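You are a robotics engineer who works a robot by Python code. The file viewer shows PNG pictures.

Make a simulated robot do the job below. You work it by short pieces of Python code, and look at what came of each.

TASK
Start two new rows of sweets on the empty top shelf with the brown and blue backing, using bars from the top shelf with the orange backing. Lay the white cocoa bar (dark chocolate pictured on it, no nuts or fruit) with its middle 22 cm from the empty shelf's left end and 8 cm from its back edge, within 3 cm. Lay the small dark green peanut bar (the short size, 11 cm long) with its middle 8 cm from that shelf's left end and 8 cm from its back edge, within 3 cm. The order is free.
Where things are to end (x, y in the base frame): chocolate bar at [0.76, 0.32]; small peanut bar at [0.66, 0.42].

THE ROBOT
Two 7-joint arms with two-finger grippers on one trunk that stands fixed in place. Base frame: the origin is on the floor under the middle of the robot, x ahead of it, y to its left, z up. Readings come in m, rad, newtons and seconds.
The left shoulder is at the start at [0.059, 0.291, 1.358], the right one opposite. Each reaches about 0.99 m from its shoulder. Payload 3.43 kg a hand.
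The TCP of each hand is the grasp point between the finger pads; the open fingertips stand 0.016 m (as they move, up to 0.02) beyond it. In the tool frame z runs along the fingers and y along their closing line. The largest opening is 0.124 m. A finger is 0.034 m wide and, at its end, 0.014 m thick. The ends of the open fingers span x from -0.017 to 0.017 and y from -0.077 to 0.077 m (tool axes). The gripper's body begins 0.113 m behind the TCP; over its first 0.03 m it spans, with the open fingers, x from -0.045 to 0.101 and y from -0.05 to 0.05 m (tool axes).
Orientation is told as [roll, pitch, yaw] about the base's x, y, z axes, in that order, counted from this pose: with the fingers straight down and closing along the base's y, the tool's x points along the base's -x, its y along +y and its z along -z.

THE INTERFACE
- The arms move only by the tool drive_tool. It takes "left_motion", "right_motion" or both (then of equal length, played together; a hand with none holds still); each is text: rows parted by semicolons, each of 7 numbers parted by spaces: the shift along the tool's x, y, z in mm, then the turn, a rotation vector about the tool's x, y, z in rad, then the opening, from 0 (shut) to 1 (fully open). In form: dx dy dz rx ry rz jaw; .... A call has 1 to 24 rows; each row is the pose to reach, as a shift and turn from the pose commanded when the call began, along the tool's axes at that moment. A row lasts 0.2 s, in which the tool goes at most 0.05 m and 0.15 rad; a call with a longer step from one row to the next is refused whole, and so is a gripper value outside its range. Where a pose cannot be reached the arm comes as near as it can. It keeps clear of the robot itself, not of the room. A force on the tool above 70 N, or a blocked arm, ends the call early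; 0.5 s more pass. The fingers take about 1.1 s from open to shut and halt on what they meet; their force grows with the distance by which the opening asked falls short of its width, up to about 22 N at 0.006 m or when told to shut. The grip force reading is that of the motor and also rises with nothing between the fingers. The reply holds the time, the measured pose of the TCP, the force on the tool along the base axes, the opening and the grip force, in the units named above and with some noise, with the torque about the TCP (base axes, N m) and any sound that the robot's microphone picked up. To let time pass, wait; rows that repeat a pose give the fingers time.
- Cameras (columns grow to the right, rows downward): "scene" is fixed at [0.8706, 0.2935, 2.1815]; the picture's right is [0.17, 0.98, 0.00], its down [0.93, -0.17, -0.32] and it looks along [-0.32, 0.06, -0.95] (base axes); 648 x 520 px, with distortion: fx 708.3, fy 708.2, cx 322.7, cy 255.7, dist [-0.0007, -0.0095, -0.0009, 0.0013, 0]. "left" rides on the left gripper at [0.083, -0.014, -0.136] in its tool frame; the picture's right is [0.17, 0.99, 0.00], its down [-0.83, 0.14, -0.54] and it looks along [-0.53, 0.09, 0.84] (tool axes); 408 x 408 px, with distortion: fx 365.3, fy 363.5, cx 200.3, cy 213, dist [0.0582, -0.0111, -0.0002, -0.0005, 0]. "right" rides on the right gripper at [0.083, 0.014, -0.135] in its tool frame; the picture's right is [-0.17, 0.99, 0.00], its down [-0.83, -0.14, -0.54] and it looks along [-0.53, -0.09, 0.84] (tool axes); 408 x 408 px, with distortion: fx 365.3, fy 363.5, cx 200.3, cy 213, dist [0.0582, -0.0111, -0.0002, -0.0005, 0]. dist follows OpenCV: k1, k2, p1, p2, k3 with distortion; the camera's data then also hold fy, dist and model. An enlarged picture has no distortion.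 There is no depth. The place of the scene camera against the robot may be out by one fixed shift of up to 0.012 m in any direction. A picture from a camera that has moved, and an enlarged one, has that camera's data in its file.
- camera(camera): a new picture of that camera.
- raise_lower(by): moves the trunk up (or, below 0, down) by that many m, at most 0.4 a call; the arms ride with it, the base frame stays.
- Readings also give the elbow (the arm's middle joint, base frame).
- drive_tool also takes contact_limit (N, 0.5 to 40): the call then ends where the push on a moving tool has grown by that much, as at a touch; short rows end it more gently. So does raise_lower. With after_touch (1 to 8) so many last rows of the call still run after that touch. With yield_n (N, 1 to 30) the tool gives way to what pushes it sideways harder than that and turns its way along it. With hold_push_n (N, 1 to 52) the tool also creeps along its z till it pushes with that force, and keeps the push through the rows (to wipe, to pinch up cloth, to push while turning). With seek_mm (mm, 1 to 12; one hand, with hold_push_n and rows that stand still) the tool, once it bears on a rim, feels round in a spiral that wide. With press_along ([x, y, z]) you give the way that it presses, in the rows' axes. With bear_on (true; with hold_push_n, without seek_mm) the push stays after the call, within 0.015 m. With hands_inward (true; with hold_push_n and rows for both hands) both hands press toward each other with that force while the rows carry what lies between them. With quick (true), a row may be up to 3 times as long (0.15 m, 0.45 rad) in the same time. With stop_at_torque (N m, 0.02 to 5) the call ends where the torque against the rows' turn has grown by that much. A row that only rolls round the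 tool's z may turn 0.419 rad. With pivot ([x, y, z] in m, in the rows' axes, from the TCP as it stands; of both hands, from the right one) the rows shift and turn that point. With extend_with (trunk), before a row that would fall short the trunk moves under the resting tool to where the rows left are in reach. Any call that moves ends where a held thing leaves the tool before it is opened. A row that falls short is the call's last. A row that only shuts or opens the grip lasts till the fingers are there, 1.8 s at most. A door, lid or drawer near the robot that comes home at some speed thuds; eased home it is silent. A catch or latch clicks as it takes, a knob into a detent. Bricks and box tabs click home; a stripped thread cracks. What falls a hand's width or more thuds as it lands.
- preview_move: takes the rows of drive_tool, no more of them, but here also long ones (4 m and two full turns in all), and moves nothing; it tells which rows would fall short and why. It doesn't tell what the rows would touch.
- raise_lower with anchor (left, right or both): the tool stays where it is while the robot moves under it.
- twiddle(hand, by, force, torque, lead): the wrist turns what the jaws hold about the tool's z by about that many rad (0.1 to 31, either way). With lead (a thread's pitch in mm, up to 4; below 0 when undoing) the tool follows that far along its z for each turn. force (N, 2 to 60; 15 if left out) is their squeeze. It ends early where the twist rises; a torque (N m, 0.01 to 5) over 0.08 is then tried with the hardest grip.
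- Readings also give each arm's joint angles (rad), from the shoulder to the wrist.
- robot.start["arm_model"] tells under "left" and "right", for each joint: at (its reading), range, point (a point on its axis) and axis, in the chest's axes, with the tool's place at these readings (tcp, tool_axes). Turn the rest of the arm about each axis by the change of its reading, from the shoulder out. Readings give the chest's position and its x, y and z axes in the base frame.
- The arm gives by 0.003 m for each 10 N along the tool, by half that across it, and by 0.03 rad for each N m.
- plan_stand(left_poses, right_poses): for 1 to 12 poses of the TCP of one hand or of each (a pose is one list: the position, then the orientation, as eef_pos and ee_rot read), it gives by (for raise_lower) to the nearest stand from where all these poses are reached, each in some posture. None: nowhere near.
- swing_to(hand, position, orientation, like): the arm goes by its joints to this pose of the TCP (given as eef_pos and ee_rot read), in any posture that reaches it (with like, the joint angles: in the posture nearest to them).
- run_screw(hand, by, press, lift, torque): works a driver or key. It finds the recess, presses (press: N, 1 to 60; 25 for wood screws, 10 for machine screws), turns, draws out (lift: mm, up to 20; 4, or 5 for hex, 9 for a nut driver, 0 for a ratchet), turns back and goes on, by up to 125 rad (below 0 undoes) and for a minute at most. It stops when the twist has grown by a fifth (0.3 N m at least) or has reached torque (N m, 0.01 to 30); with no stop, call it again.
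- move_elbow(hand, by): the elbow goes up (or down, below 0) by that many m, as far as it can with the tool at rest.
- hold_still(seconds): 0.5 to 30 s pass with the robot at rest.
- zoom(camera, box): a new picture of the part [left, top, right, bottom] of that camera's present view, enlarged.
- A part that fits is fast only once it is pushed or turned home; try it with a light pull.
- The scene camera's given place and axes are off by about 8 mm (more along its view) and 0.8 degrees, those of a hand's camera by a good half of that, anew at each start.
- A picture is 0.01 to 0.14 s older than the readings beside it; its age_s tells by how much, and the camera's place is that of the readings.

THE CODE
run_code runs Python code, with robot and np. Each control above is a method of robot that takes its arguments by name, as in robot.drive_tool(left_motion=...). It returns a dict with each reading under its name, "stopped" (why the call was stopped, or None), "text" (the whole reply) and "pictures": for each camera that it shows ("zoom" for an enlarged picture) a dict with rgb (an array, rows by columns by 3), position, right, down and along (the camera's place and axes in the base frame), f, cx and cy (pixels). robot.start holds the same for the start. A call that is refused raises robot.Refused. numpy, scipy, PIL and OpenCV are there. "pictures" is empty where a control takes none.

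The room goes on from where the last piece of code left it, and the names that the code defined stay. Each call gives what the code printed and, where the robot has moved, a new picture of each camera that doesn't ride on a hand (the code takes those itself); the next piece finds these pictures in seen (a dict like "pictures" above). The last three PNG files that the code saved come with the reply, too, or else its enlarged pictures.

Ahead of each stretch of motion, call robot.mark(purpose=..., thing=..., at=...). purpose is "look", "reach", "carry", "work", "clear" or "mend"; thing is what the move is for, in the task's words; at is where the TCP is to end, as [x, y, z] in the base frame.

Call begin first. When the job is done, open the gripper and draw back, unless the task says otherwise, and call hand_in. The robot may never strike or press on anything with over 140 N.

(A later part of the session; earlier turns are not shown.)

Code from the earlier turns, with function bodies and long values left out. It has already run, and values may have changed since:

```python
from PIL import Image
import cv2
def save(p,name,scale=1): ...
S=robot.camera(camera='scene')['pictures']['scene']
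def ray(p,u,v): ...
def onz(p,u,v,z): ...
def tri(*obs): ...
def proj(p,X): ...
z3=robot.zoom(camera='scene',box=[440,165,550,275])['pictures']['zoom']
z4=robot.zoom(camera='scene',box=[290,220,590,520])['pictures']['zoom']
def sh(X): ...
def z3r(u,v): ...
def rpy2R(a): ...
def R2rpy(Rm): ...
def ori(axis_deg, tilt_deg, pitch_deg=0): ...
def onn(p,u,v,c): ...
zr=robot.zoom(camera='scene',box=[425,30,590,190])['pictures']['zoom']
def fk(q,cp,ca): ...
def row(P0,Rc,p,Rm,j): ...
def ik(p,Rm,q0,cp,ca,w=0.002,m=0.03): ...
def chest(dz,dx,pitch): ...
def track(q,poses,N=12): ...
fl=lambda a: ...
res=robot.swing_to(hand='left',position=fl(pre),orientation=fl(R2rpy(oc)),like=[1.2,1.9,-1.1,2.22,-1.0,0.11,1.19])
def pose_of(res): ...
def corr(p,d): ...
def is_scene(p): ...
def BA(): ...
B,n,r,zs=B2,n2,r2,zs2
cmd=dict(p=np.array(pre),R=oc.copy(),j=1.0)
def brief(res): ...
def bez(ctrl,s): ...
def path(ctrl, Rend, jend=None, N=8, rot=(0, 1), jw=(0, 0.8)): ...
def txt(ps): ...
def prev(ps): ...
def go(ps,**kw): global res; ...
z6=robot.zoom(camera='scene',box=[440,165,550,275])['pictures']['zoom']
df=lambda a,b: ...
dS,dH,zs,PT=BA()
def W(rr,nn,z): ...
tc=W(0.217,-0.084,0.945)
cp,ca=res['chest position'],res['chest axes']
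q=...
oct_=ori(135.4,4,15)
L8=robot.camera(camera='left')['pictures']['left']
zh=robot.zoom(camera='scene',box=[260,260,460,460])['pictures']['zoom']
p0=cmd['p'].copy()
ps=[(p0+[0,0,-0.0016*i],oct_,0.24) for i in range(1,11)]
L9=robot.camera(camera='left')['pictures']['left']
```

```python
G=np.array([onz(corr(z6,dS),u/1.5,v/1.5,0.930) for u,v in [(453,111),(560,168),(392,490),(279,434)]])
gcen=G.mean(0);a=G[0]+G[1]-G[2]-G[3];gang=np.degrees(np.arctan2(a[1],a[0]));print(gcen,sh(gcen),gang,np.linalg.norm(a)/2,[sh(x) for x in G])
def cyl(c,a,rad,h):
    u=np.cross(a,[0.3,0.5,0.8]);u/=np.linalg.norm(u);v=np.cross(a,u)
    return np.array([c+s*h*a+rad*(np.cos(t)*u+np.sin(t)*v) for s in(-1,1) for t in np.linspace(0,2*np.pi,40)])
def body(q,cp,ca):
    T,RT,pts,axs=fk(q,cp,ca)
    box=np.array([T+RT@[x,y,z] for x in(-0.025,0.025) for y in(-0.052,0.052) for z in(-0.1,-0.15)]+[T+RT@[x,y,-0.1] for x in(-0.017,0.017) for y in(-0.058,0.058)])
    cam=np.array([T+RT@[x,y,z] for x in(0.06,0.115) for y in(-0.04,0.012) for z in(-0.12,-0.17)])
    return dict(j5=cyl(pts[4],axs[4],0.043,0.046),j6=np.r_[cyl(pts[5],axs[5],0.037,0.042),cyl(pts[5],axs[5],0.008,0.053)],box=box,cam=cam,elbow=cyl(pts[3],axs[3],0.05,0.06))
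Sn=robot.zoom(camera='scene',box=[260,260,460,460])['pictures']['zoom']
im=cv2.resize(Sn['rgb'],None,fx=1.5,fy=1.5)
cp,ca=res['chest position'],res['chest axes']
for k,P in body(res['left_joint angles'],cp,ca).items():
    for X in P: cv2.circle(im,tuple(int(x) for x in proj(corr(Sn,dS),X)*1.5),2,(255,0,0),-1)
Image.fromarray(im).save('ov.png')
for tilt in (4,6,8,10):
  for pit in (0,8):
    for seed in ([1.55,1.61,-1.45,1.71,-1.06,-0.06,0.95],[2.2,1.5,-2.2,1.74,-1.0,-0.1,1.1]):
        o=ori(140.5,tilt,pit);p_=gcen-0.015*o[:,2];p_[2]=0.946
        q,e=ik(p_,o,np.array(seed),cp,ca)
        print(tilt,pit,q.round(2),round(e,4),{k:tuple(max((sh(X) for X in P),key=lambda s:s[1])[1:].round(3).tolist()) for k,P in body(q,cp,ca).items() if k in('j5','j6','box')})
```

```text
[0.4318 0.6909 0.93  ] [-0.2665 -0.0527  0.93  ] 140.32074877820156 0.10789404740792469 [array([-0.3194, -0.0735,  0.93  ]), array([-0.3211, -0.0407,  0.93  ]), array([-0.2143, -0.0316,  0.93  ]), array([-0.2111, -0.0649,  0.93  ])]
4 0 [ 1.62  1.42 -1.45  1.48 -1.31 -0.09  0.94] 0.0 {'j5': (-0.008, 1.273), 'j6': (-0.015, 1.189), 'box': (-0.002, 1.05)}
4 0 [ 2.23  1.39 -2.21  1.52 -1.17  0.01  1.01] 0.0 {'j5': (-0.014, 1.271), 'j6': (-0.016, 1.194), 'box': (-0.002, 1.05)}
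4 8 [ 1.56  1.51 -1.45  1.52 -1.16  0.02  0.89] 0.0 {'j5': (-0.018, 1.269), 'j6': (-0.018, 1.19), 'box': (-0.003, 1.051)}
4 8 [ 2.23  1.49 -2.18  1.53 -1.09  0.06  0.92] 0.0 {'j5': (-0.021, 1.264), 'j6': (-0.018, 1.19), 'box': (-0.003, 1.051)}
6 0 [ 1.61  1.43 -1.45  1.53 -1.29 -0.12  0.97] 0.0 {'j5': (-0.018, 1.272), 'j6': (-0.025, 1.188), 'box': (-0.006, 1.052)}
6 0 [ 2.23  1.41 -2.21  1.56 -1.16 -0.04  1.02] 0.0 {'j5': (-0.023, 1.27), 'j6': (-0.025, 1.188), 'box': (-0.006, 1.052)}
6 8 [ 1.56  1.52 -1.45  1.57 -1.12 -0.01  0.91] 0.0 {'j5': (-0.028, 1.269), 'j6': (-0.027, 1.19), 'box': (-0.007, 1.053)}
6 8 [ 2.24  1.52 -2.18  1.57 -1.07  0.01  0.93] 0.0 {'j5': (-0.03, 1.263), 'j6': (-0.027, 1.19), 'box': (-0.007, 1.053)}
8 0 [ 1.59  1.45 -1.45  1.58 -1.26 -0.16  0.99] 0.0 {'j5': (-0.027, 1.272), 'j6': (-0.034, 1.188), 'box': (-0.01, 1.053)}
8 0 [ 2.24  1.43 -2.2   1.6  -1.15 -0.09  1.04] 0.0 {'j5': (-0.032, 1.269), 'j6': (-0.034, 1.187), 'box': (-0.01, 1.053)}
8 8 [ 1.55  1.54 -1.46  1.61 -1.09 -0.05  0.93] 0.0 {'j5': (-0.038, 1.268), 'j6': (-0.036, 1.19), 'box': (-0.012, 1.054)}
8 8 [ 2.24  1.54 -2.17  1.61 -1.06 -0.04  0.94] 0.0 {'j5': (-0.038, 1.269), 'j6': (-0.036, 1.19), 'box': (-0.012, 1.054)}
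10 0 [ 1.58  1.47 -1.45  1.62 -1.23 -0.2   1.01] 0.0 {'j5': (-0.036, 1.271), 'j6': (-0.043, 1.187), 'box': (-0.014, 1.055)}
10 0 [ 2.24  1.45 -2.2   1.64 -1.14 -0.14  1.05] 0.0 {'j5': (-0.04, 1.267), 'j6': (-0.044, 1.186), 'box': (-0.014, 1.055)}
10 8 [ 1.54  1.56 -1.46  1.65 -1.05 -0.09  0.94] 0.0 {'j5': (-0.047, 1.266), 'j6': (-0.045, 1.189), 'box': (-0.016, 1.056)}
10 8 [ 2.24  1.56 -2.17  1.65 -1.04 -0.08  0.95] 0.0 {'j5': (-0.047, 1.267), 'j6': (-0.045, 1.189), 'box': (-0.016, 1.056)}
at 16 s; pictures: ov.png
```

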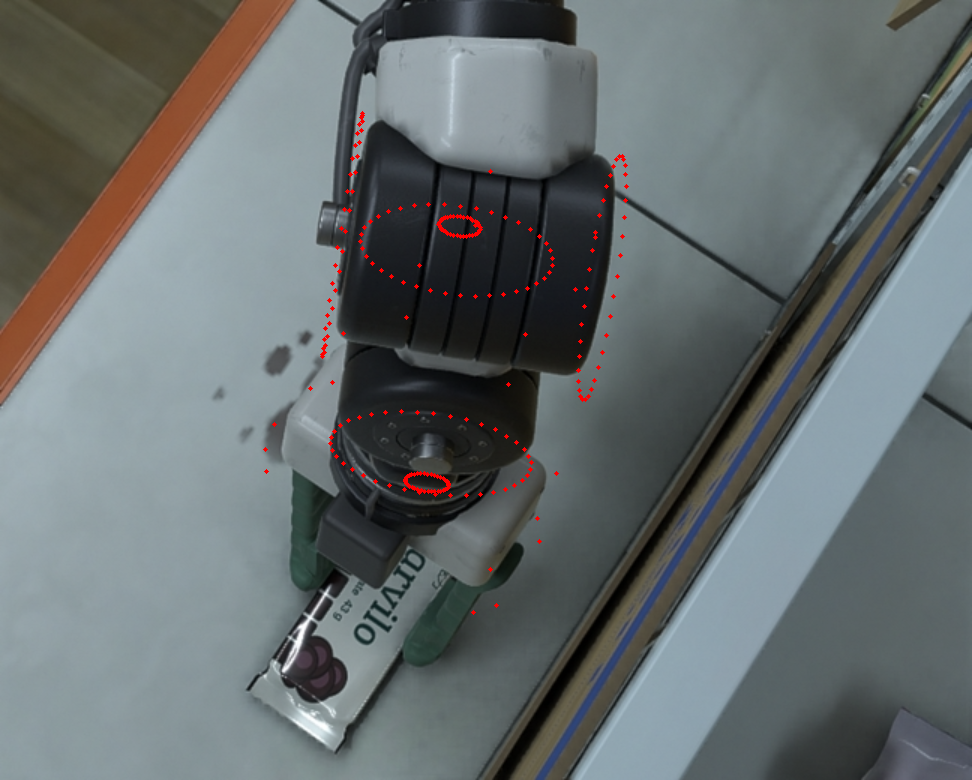

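```python
og=ori(140.3,8,10)
gg=gcen-0.016*og[:,2];gg[2]=0.947
preg=gg-0.045*og[:,2]-0.005*n
p0=cmd['p'].copy();Rc=cmd['R'].copy()
up=p0+[0,0,0.04]-0.012*r-0.004*n
robot.mark(purpose='clear',thing='white cocoa bar',at=fl(up))
go([(p0,Rc,0.5),(p0+(up-p0)*0.25,Rc,0.5),(p0+(up-p0)*0.65,Rc,0.5),(up,Rc,0.5)])
if not res['stopped']:
    ps=path([W(0.15,-0.11,1.02),W(-0.22,-0.13,1.02),preg],og,0.44,N=15,rot=(0,0.8),jw=(0.3,0.8))
    t=robot.preview_move(left_motion=txt(ps+[(gg,og,0.44)]))['text'];print(t)
    q=np.array(res['left_joint angles']);worst=-1
    for p_,o,_ in ps:
        q,e=ik(p_,o,q,cp,ca);m={k:round(float(max(sh(X)[1] for X in P)),3) for k,P in body(q,cp,ca).items()}
        print(sh(p_),m)
    if t.startswith('every'):
        robot.mark(purpose='reach',thing='small dark green peanut bar',at=fl(gg))
        go(ps)
        La=robot.camera(camera='left')['pictures']['left'];save(La,'la.png',2)
        zi=robot.zoom(camera='scene',box=[430,70,600,240])['pictures']['zoom'];save(zi,'zi.png',1.5);print(sh(pose_of(res)[0]))
```

```text
{'stopped': None, 't': 17.4, 'left_eef_pos': [0.7447, 0.3364, 0.9833], 'left_ee_rot': [0.072, -0.262, -0.792], 'left_ft_force': [0.5, 0.3, -0.9], 'left_wrist_torque': [0.01, 0.01, -0.01], 'left_opening': 0.0619, 'left_finger_force': 0.1, 'left_joint angles': [1.834, 0.531, -1.524, 0.929, -1.232, -0.035, 1.164], 'left_elbow': [0.4069, 0.4578, 1.3176]}
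  >> left joints allow a turn about the tool's z of: [4.712, -2.094]
every row is in reach
[ 0.1931 -0.0916  0.9896] {'j5': -0.052, 'j6': -0.06, 'box': -0.04, 'cam': -0.086, 'elbow': -0.175}
[ 0.1728 -0.0957  0.9954] {'j5': -0.057, 'j6': -0.066, 'box': -0.045, 'cam': -0.091, 'elbow': -0.169}
[ 0.1447 -0.0997  1.0006] {'j5': -0.062, 'j6': -0.073, 'box': -0.05, 'cam': -0.097, 'elbow': -0.163}
[ 0.1104 -0.1032  1.0048] {'j5': -0.068, 'j6': -0.079, 'box': -0.054, 'cam': -0.102, 'elbow': -0.159}
[ 0.0713 -0.1062  1.0081] {'j5': -0.073, 'j6': -0.085, 'box': -0.058, 'cam': -0.106, 'elbow': -0.159}
[ 0.0288 -0.1082  1.0104] {'j5': -0.078, 'j6': -0.089, 'box': -0.061, 'cam': -0.11, 'elbow': -0.163}
[-0.0158 -0.1093  1.0116] {'j5': -0.082, 'j6': -0.092, 'box': -0.063, 'cam': -0.113, 'elbow': -0.171}
[-0.0611 -0.1091  1.0119] {'j5': -0.084, 'j6': -0.094, 'box': -0.064, 'cam': -0.114, 'elbow': -0.183}
[-0.1057 -0.1076  1.0112] {'j5': -0.085, 'j6': -0.093, 'box': -0.063, 'cam': -0.114, 'elbow': -0.199}
[-0.1482 -0.1044  1.0096] {'j5': -0.084, 'j6': -0.09, 'box': -0.061, 'cam': -0.113, 'elbow': -0.215}
[-0.1871 -0.0996  1.007 ] {'j5': -0.081, 'j6': -0.085, 'box': -0.056, 'cam': -0.109, 'elbow': -0.232}
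[-0.221  -0.0929  1.0035] {'j5': -0.075, 'j6': -0.077, 'box': -0.05, 'cam': -0.103, 'elbow': -0.246}
[-0.2482 -0.0844  0.9992] {'j5': -0.068, 'j6': -0.067, 'box': -0.041, 'cam': -0.094, 'elbow': -0.255}
[-0.2669 -0.0749  0.9946] {'j5': -0.059, 'j6': -0.057, 'box': -0.032, 'cam': -0.085, 'elbow': -0.259}
[-0.2764 -0.0669  0.9909] {'j5': -0.052, 'j6': -0.049, 'box': -0.024, 'cam': -0.077, 'elbow': -0.259}
{'stopped': None, 't': 20.9, 'left_eef_pos': [0.4158, 0.6879, 0.9896], 'left_ee_rot': [0.142, -0.173, -0.72], 'left_ft_force': [0.7, 0.4, 0.5], 'left_wrist_torque': [-0.01, 0.02, 0.0], 'left_opening': 0.0549, 'left_finger_force': 0.1, 'left_joint angles': [1.709, 1.627, -1.504, 1.689, -1.169, -0.016, 0.923], 'left_elbow': [0.0694, 0.6732, 1.355]}
  >> left joints allow a turn about the tool's z of: [3.84, -2.094]
[-0.2758 -0.066   0.9896]
at 21 s; pictures: scene, la.png, zi.png
```

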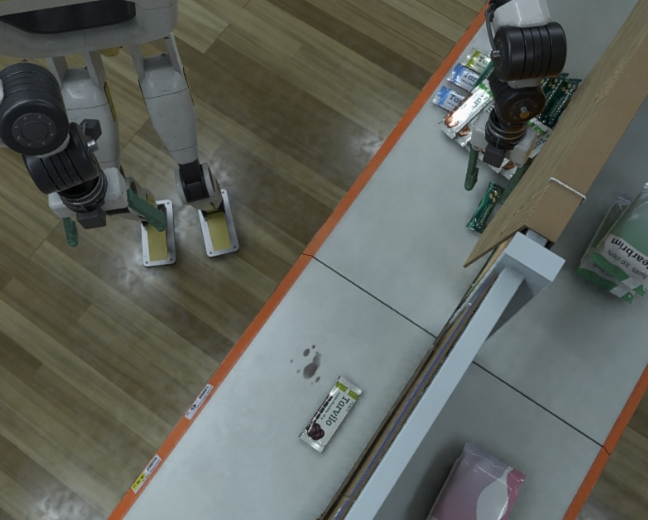

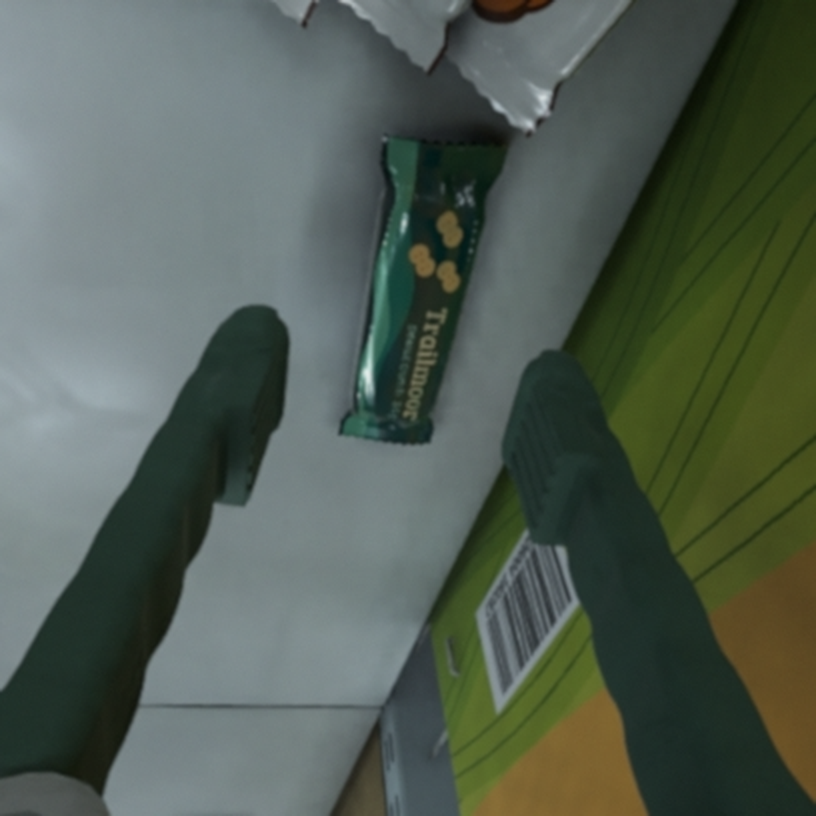

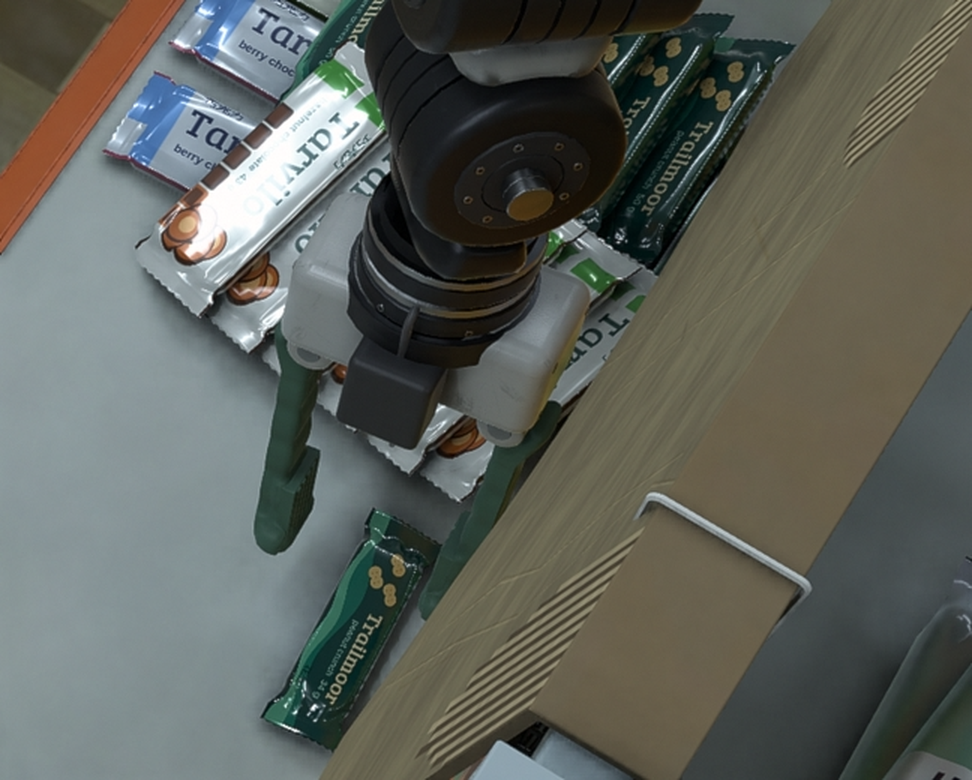

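```python
zj=robot.zoom(camera='left',box=[125,55,305,235])['pictures']['zoom'];save(zj,'zj.png',2)
Hc=corr(La,dH);Zc=corr(z6,dS)
for nm,a_,b_ in [('nl',(384,135),(453,111)),('nr',(508,145),(560,168)),('fl',(338,434),(279,434)),('fr',(431,443),(392,490)),('p1',(449,229),(491,202)),('p2',(422,260),(457,219)),('p3',(448,276),(479,247)),('hazel',(529,136),(587,104))]:
    X,e=tri((Hc,a_[0]/2,a_[1]/2),(Zc,b_[0]/1.5,b_[1]/1.5));print(nm,sh(X),e,sh(onz(Hc,a_[0]/2,a_[1]/2,0.931)))
for u,v in [(738,0),(565,345),(428,620),(382,707)]: print('back',sh(onz(Hc,u/2,v/2,0.9225)))
print(sh(gg))
for a_,b_ in [((255,335),(274,535))]:
    X,e=tri((Hc,a_[0]/2,a_[1]/2),(corr(zi,dS),b_[0]/1.5,b_[1]/1.5));P_,R_=pose_of(res);print(sh(X),e,R_.T@(X-P_))
```

```text
nl [-0.3163 -0.0741  0.9357] [0.0007, 0.0007] [-0.3145 -0.074   0.931 ]
nr [-0.3193 -0.0417  0.9326] [0.0011, 0.0011] [-0.3183 -0.0423  0.931 ]
fl [-0.2108 -0.0655  0.9304] [0.0007, 0.0007] [-0.2113 -0.0664  0.931 ]
fr [-0.2131 -0.0325  0.9323] [0.001, 0.001] [-0.2117 -0.0329  0.931 ]
p1 [-0.2971 -0.052   0.9389] [0.0009, 0.0009] [-0.293  -0.0505  0.931 ]
p2 [-0.2873 -0.0571  0.9397] [0.0008, 0.0008] [-0.2823 -0.0554  0.931 ]
p3 [-0.2836 -0.0482  0.9393] [0.001, 0.001] [-0.2786 -0.0465  0.931 ]
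hazel [-0.3292 -0.0448  0.9531] [0.0012, 0.0012] [-0.3215 -0.0377  0.931 ]
back [-0.3587  0.0037  0.9225]
back [-0.2551  0.0032  0.9225]
back [-0.0867  0.0017  0.9225]
back [ 0.0012 -0.0009  0.9225]
[-0.2691 -0.0551  0.947 ]
[-0.27   -0.1     0.9607] [0.0002, 0.0002] [ 0.0011 -0.038   0.024 ]
at 21 s; pictures: zj.png
```

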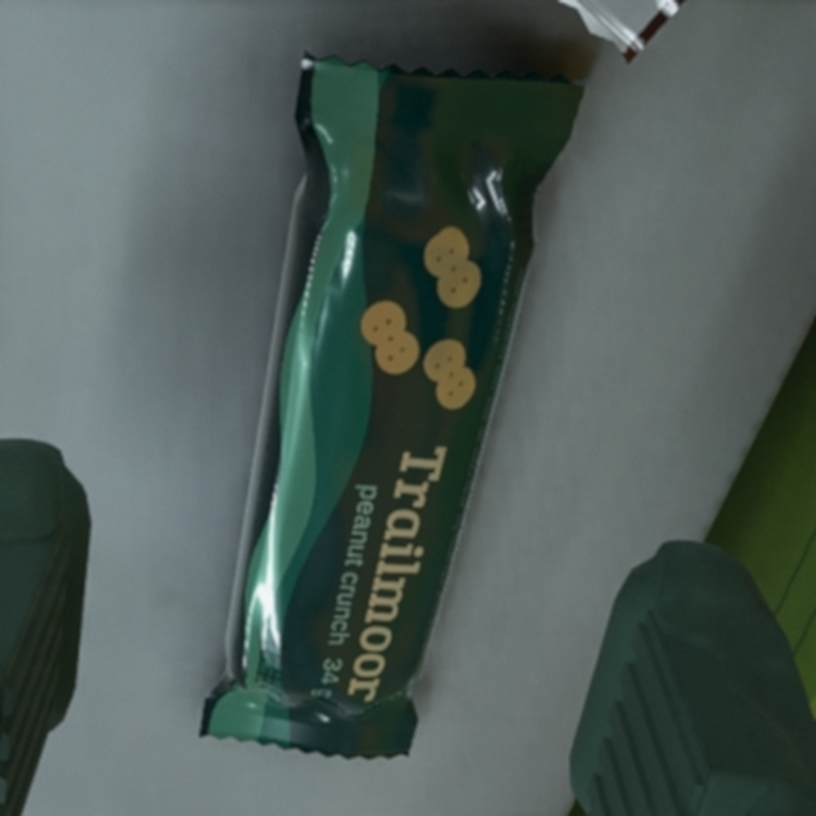

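```python
og=ori(140.3,7,10)
gg=W(-0.269,-0.0555,0.947)
robot.mark(purpose='reach',thing='small dark green peanut bar',at=fl(gg))
go(path([W(-0.271,-0.057,0.975),gg+[0,0,0.006]],og,0.37,N=5))
La2=robot.camera(camera='left')['pictures']['left']
zk=robot.zoom(camera='scene',box=[430,70,600,240])['pictures']['zoom'];save(zk,'zk.png',1.5);save(La2,'la2.png',2);print(sh(pose_of(res)[0]))
```

```text
{'stopped': None, 't': 22.3, 'left_eef_pos': [0.4276, 0.6895, 0.9524], 'left_ee_rot': [0.117, -0.172, -0.718], 'left_ft_force': [0.0, -0.3, 0.4], 'left_wrist_torque': [-0.04, -0.02, 0.0], 'left_opening': 0.0449, 'left_finger_force': 0.1, 'left_joint angles': [1.648, 1.557, -1.541, 1.593, -1.087, 0.007, 0.899], 'left_elbow': [0.0944, 0.6741, 1.3444]}
  >> left joints allow a turn about the tool's z of: [3.84, -2.094]
[-0.2685 -0.0566  0.9524]
at 22 s; pictures: scene, zk.png, la2.png
```

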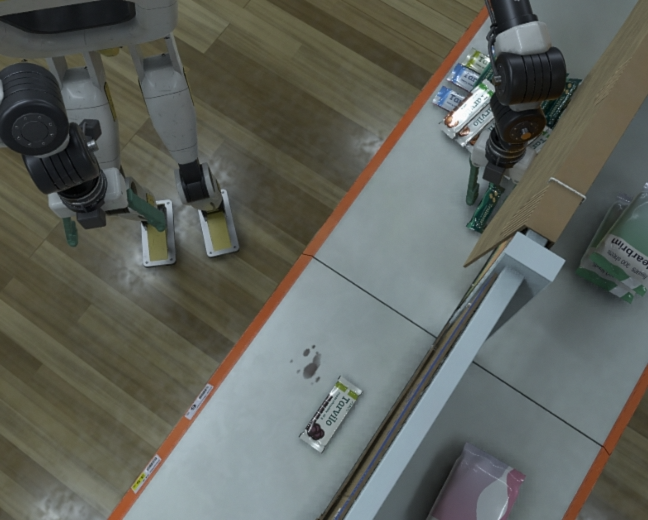

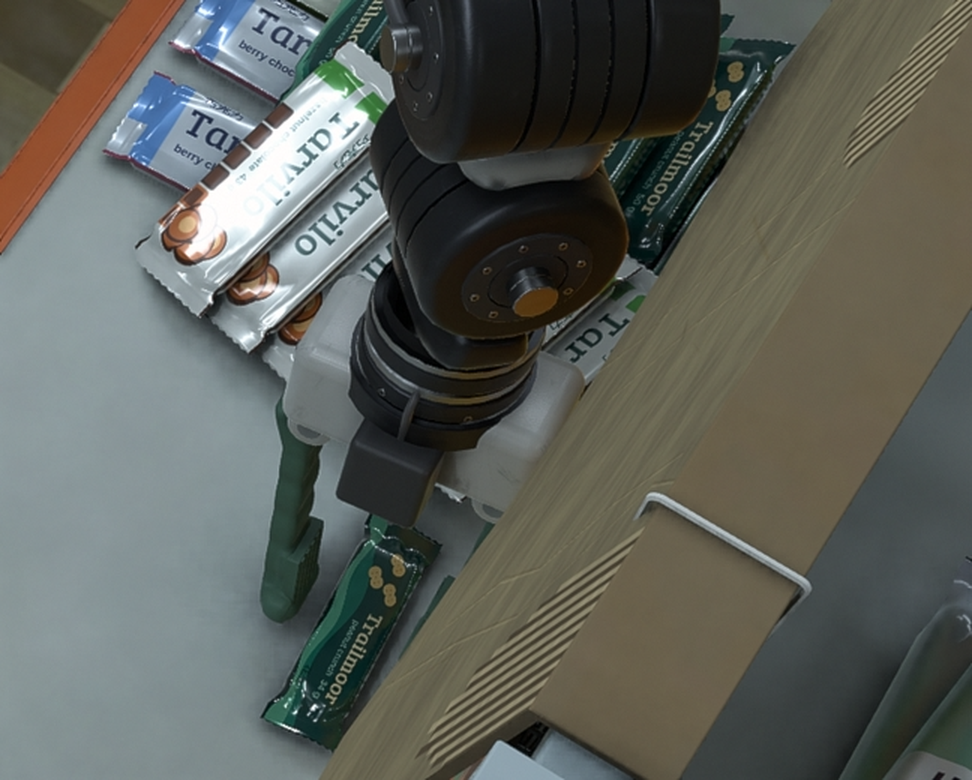

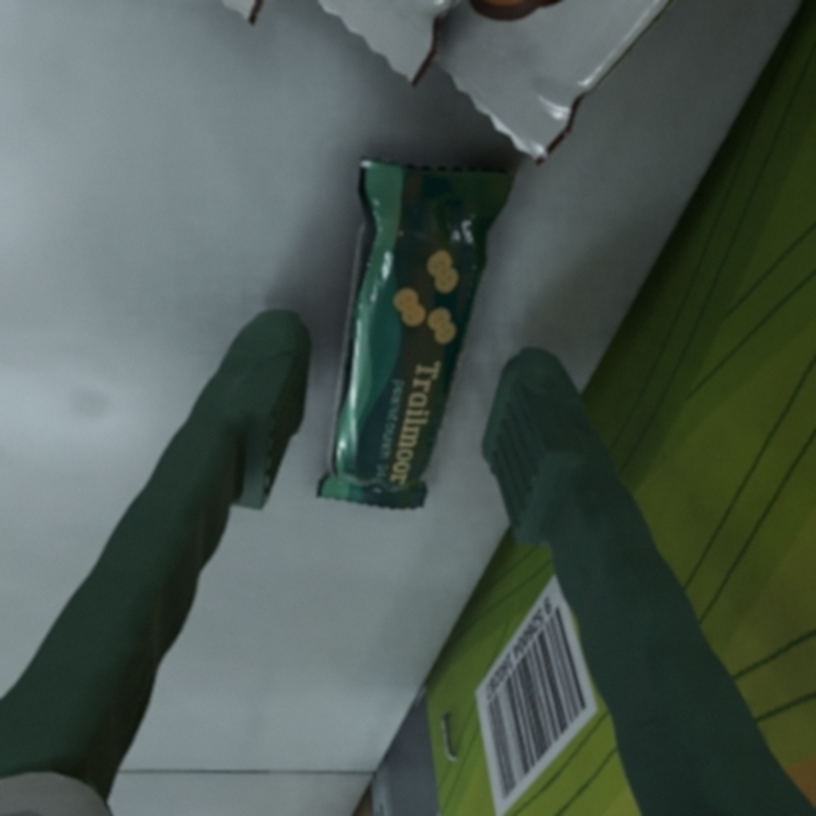

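```python
p0=cmd['p'].copy()
go([(p0+[0,0,-0.0016*i],og,0.37) for i in range(1,8)],contact_limit=2.5)
print(sh(pose_of(res)[0]))
if res['left_eef_pos'][2]<0.9495:
    go([(cmd['p'],cmd['R'],0.1)])
La3=robot.camera(camera='left')['pictures']['left'];save(La3,'la3.png',2)
zk=robot.zoom(camera='scene',box=[440,150,540,250])['pictures']['zoom'];save(zk,'zk.png',1.5);pG2=pose_of(res);print(sh(pG2[0]))
```

```text
{'stopped': "stopped in row 7 (left hand): the force on the tool changed by as much as was asked; the commanded pose now lies on the row's line, as far along as the tool got", 't': 24.2, 'left_eef_pos': [0.4287, 0.6907, 0.9445], 'left_ee_rot': [0.117, -0.172, -0.716], 'left_ft_force': [-0.6, -0.3, 1.6], 'left_wrist_torque': [-0.05, 0.01, 0.03], 'left_opening': 0.0449, 'left_finger_force': 0.1, 'left_joint angles': [1.632, 1.548, -1.548, 1.581, -1.065, 0.009, 0.895], 'left_elbow': [0.0958, 0.6759, 1.3439]}
  >> left joints allow a turn about the tool's z of: [3.84, -2.094]
  >> stopped in row 7 (left hand): the force on the tool changed by as much as was asked; the commanded pose now lies on the row's line, as far along as the tool got
[-0.2686 -0.055   0.9445]
{'stopped': None, 't': 25.0, 'left_eef_pos': [0.4306, 0.6908, 0.9444], 'left_ee_rot': [0.117, -0.172, -0.716], 'left_ft_force': [0.4, -1.1, 0.1], 'left_wrist_torque': [-0.01, 0.03, -0.03], 'left_opening': 0.0289, 'left_finger_force': 22.1, 'left_joint angles': [1.632, 1.546, -1.546, 1.578, -1.066, 0.007, 0.895], 'left_elbow': [0.1022, 0.6749, 1.3439]}
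  >> left joints allow a turn about the tool's z of: [3.84, -2.094]
[-0.2673 -0.0536  0.9444]
at 25 s; pictures: scene, la3.png, zk.png
```

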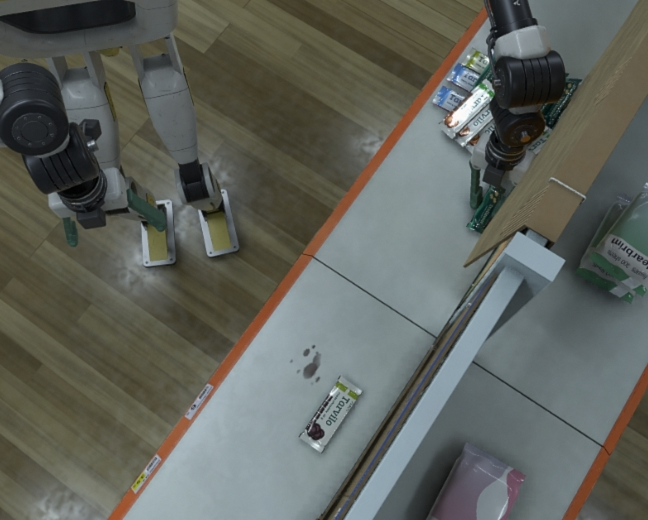

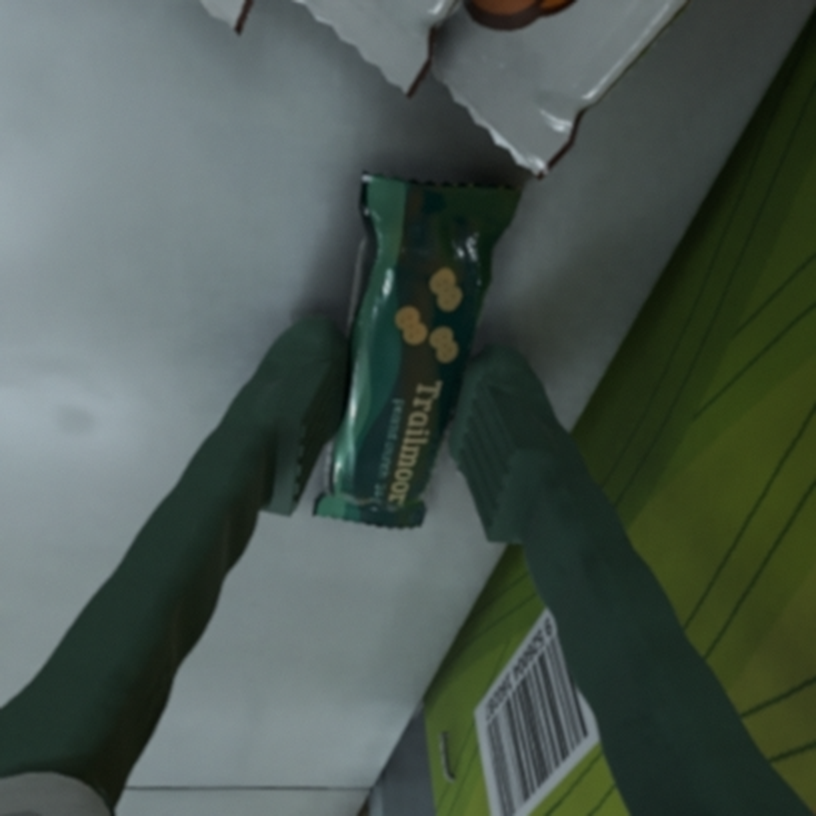

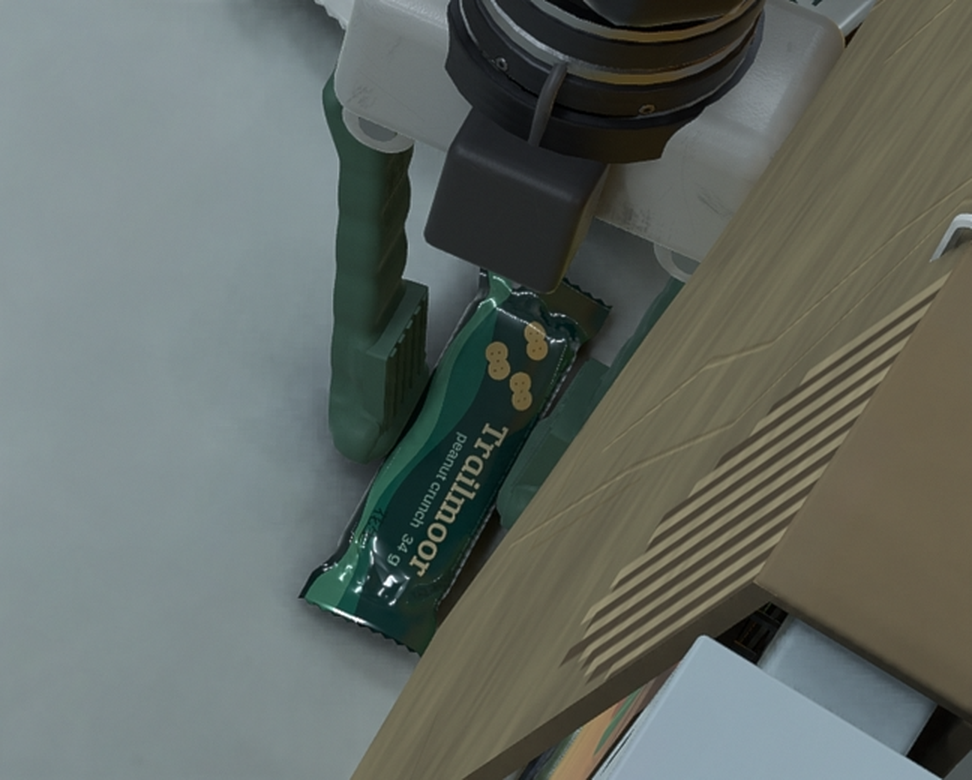

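```python
ogt=ori(136.0,7,10)
tg=W(0.080,-0.085,0.945)
ps=path([W(-0.258,-0.070,1.01),W(-0.17,-0.125,0.995),W(0.06,-0.10,1.015),tg+[0,0,0.009]],ogt,None,N=14,rot=(0.15,0.9))
t=robot.preview_move(left_motion=txt(ps+[(tg,ogt,0.1)]))['text'];print(t)
print(np.array([sh(p[0]) for p in ps]))
if t.startswith('every'):
    robot.mark(purpose='carry',thing='small dark green peanut bar',at=fl(tg))
    go(ps)
    Lb=robot.camera(camera='left')['pictures']['left'];save(Lb,'lb.png',2)
    zm=robot.zoom(camera='scene',box=[280,240,480,440])['pictures']['zoom'];save(zm,'zm.png',1.5);print(sh(pose_of(res)[0]))
```

```text
every row is in reach
[[-0.2658 -0.058   0.955 ]
 [-0.2565 -0.0648  0.9697]
 [-0.2369 -0.0744  0.9824]
 [-0.2091 -0.0837  0.9905]
 [-0.176  -0.0912  0.9952]
 [-0.1397 -0.0966  0.9976]
 [-0.1017 -0.0999  0.9982]
 [-0.0636 -0.1011  0.9972]
 [-0.0269 -0.1005  0.9945]
 [ 0.007  -0.0985  0.9901]
 [ 0.0366 -0.0953  0.9835]
 [ 0.0598 -0.0915  0.9745]
 [ 0.0745 -0.0876  0.9634]
 [ 0.08   -0.085   0.954 ]]
{'stopped': None, 't': 28.3, 'left_eef_pos': [0.6595, 0.4241, 0.9534], 'left_ee_rot': [0.133, -0.179, -0.787], 'left_ft_force': [-1.0, 0.1, -0.2], 'left_wrist_torque': [0.02, 0.01, -0.02], 'left_opening': 0.0289, 'left_finger_force': 21.9, 'left_joint angles': [1.787, 0.824, -1.548, 1.332, -1.237, -0.161, 1.269], 'left_elbow': [0.3386, 0.5517, 1.309]}
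  >> left joints allow a turn about the tool's z of: [4.538, -1.745]
[ 0.0829 -0.0839  0.9534]
at 28 s; pictures: scene, lb.png, zm.png
```

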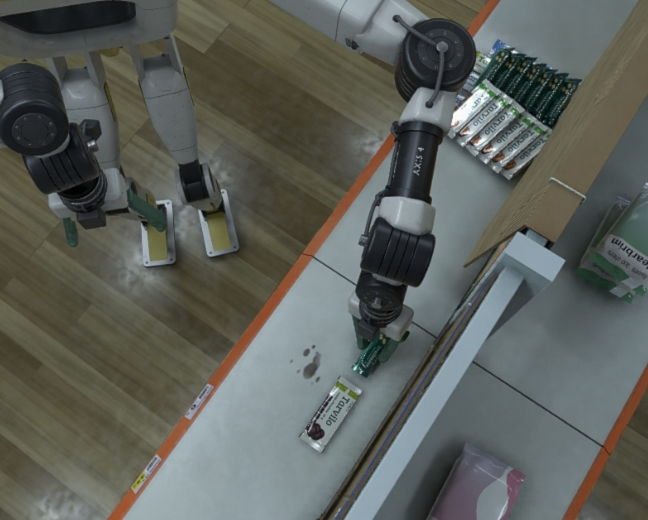

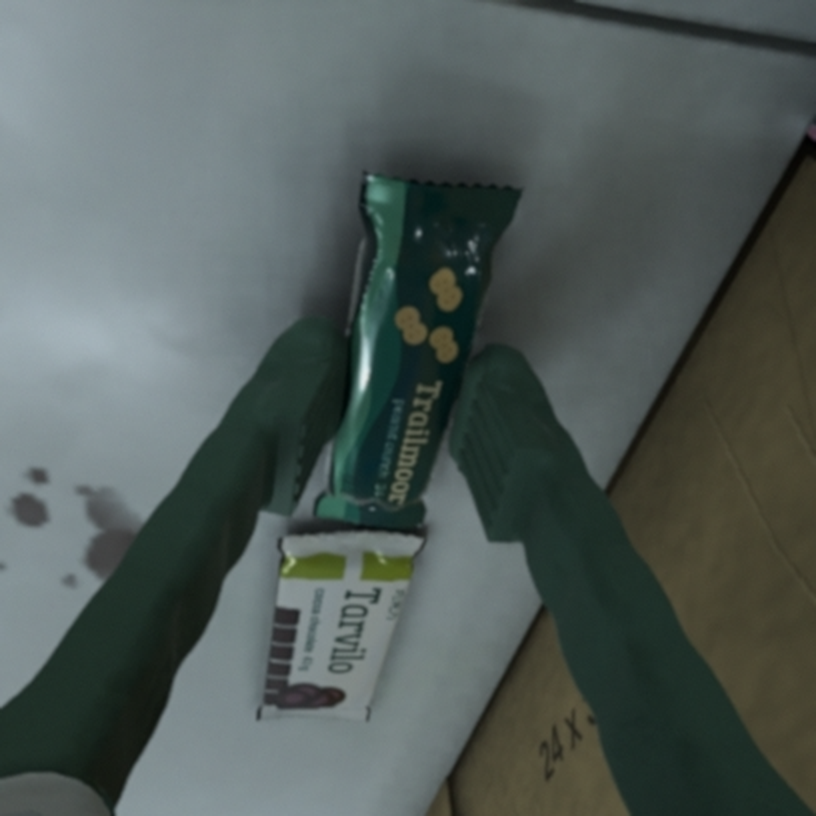

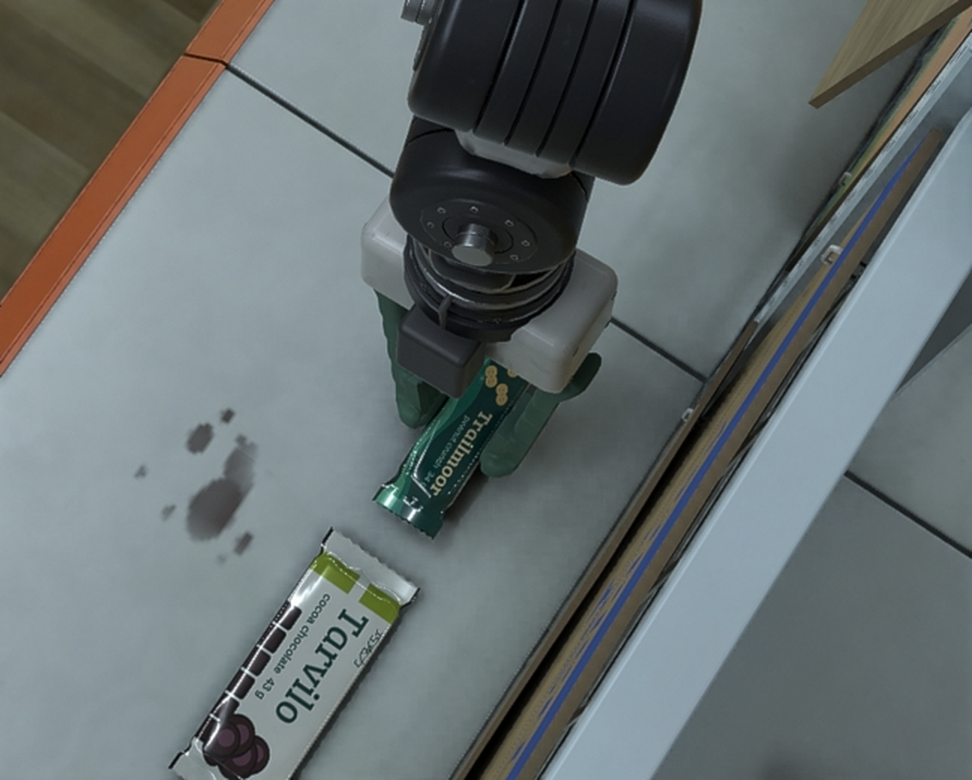

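```python
p0=cmd['p'].copy()
go([(p0+[0,0,-0.0016*i]-r*0.0005*min(i,4),ogt,0.1) for i in range(1,11)],contact_limit=2.5)
print(sh(pose_of(res)[0]))
if res['stopped'] and res['left_eef_pos'][2]<0.949:
    p0=cmd['p'].copy();Rc=cmd['R'].copy()
    end=W(0.0,-0.27,1.06);oe=ori(136,9,14)
    robot.mark(purpose='clear',thing='small dark green peanut bar',at=fl(end))
    cmd['j']=0.36
    ps=[(p0,Rc,0.36)]+path([p0+[0,0,0.06]-0.003*n,p0+[0,0,0.10]-0.01*n-0.015*r,end],oe,0.7,N=10,jw=(0.4,1.0))
    t=robot.preview_move(left_motion=txt(ps))['text'];print(t);print(np.array([sh(p[0]) for p in ps]))
    if t.startswith('every'): go(ps)
zn=robot.zoom(camera='scene',box=[270,280,450,460])['pictures']['zoom'];save(zn,'zn.png',1.5)
zo=robot.zoom(camera='scene',box=[425,30,590,190])['pictures']['zoom'];save(zo,'zo.png',1.5)
Lc=robot.camera(camera='left')['pictures']['left'];save(Lc,'lc.png',2)
```

```text
{'stopped': "stopped in row 9 (left hand): the force on the tool changed by as much as was asked; the commanded pose now lies on the row's line, as far along as the tool got", 't': 30.5, 'left_eef_pos': [0.6554, 0.4277, 0.9442], 'left_ee_rot': [0.133, -0.179, -0.787], 'left_ft_force': [0.3, -0.5, -0.2], 'left_wrist_torque': [0.0, 0.0, 0.0], 'left_opening': 0.0289, 'left_finger_force': 22.0, 'left_joint angles': [1.77, 0.831, -1.548, 1.333, -1.222, -0.168, 1.26], 'left_elbow': [0.34, 0.5522, 1.3029]}
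  >> left joints allow a turn about the tool's z of: [4.538, -1.745]
  >> stopped in row 9 (left hand): the force on the tool changed by as much as was asked; the commanded pose now lies on the row's line, as far along as the tool got
[ 0.0774 -0.0842  0.9442]
every row is in reach
[[ 0.0774 -0.0842  0.9442]
 [ 0.0772 -0.0849  0.9562]
 [ 0.0754 -0.0877  0.9773]
 [ 0.0694 -0.0979  1.0029]
 [ 0.0584 -0.1202  1.0244]
 [ 0.0454 -0.15    1.0384]
 [ 0.0326 -0.1819  1.0473]
 [ 0.021  -0.2123  1.0531]
 [ 0.0112 -0.2387  1.0567]
 [ 0.004  -0.2587  1.0589]
 [-0.     -0.27    1.06  ]]
{'stopped': None, 't': 33.4, 'left_eef_pos': [0.4702, 0.349, 1.0614], 'left_ee_rot': [0.158, -0.234, -0.81], 'left_ft_force': [0.1, -0.2, -1.2], 'left_wrist_torque': [0.01, 0.01, -0.01], 'left_opening': 0.0872, 'left_finger_force': 0.0, 'left_joint angles': [2.243, 1.079, -1.873, 2.295, -1.292, -0.164, 1.974], 'left_elbow': [0.2634, 0.6157, 1.4052]}
  >> left joints allow a turn about the tool's z of: [4.887, -1.047]
at 33 s; pictures: scene, zn.png, zo.png, lc.png
```

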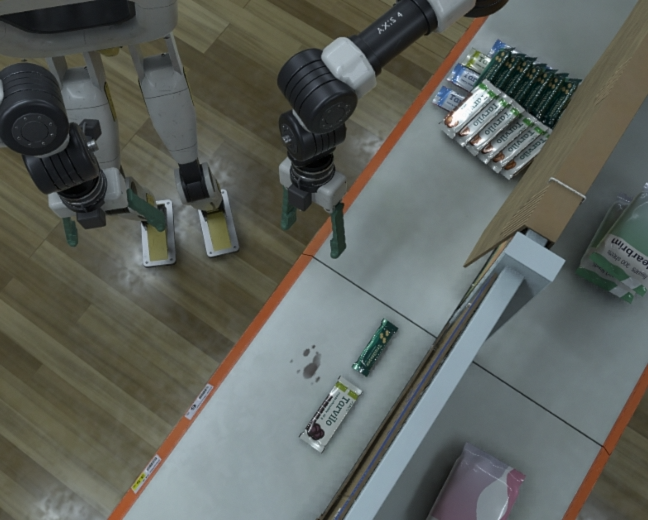

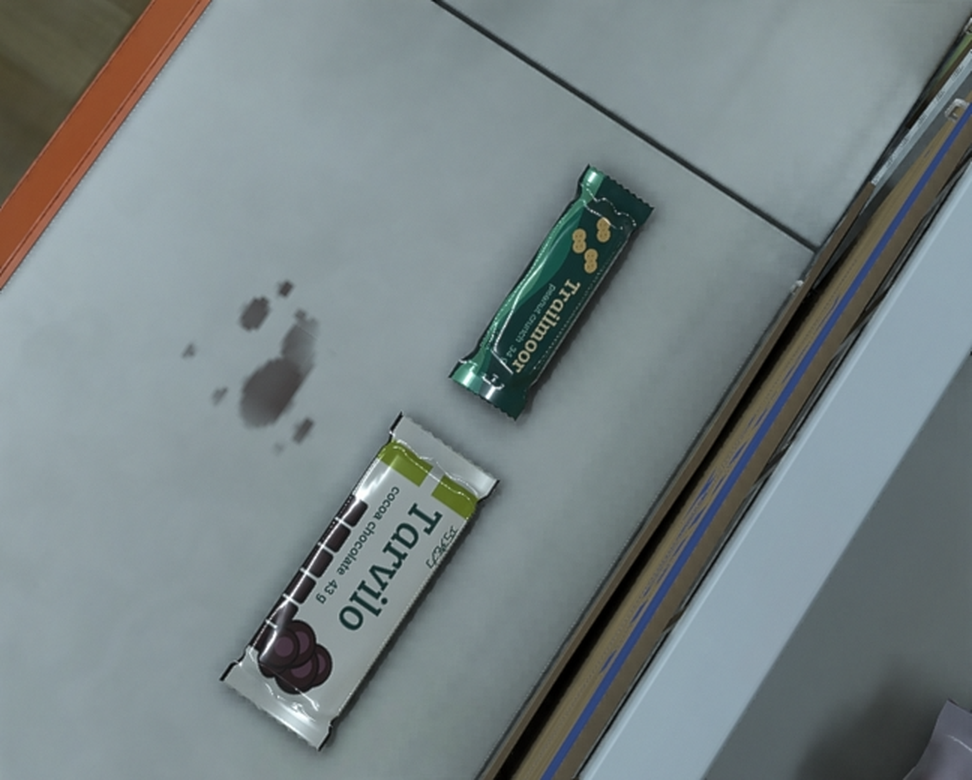

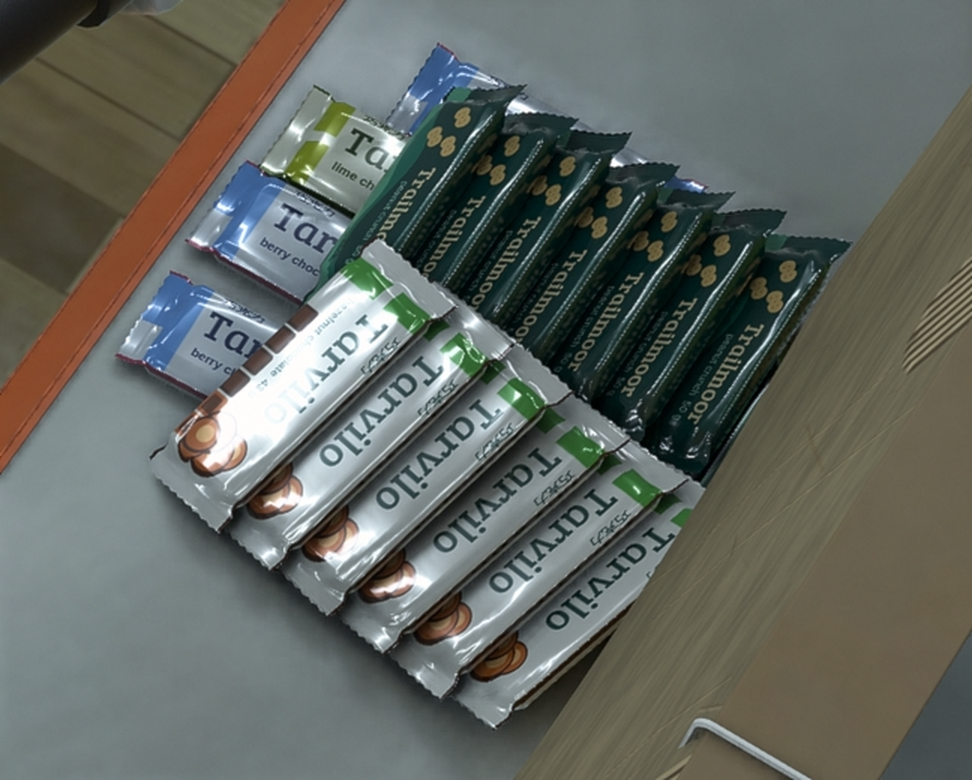

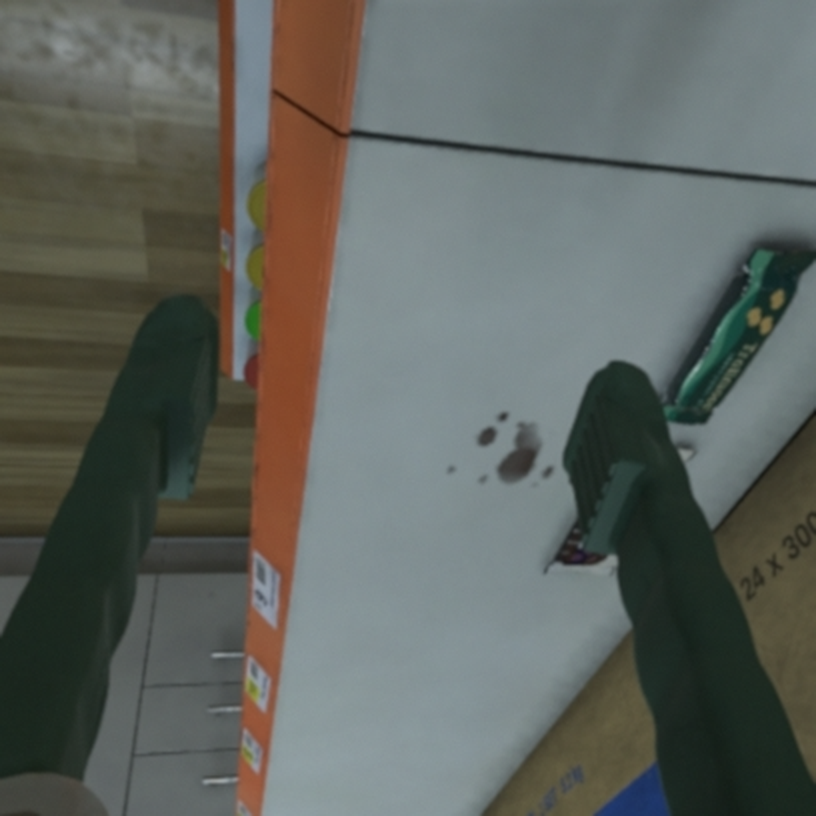

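```python
for nm,pts in [('peanut',[(587,164),(655,208),(517,420),(449,376)]),('cocoa',[(401,412),(499,481),(320,750),(220,679)])]:
    c=np.mean([onz(corr(zn,dS),u/1.5,v/1.5,0.930) for u,v in pts],0);print(nm,c,sh(c))
print('stack changed px',df(zr,zo))
print('bars changed px',df(zn,robot.zoom(camera='scene',box=[270,280,450,460])['pictures']['zoom']))
```

```text
peanut [0.6604 0.4269 0.93  ] [ 0.0816 -0.0813  0.93  ]
cocoa [0.7624 0.3263 0.93  ] [ 0.2248 -0.0818  0.93  ]
stack changed px 5775
bars changed px 0
at 33 s; pictures: 136_zoom.png
```

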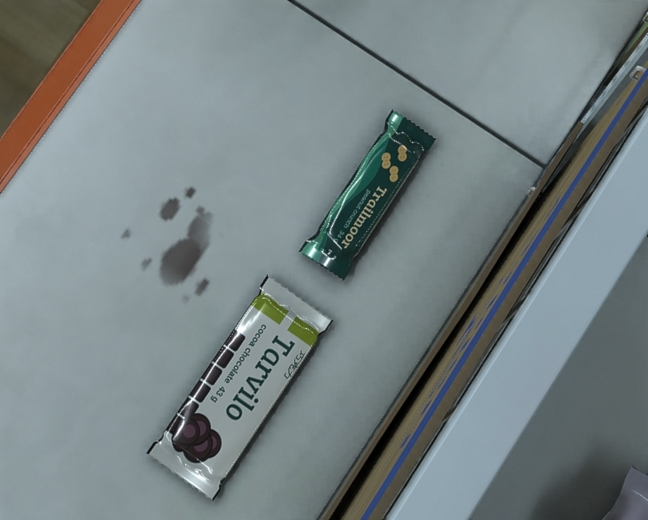

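Request:
hand_in()

```text
Handed in.
```

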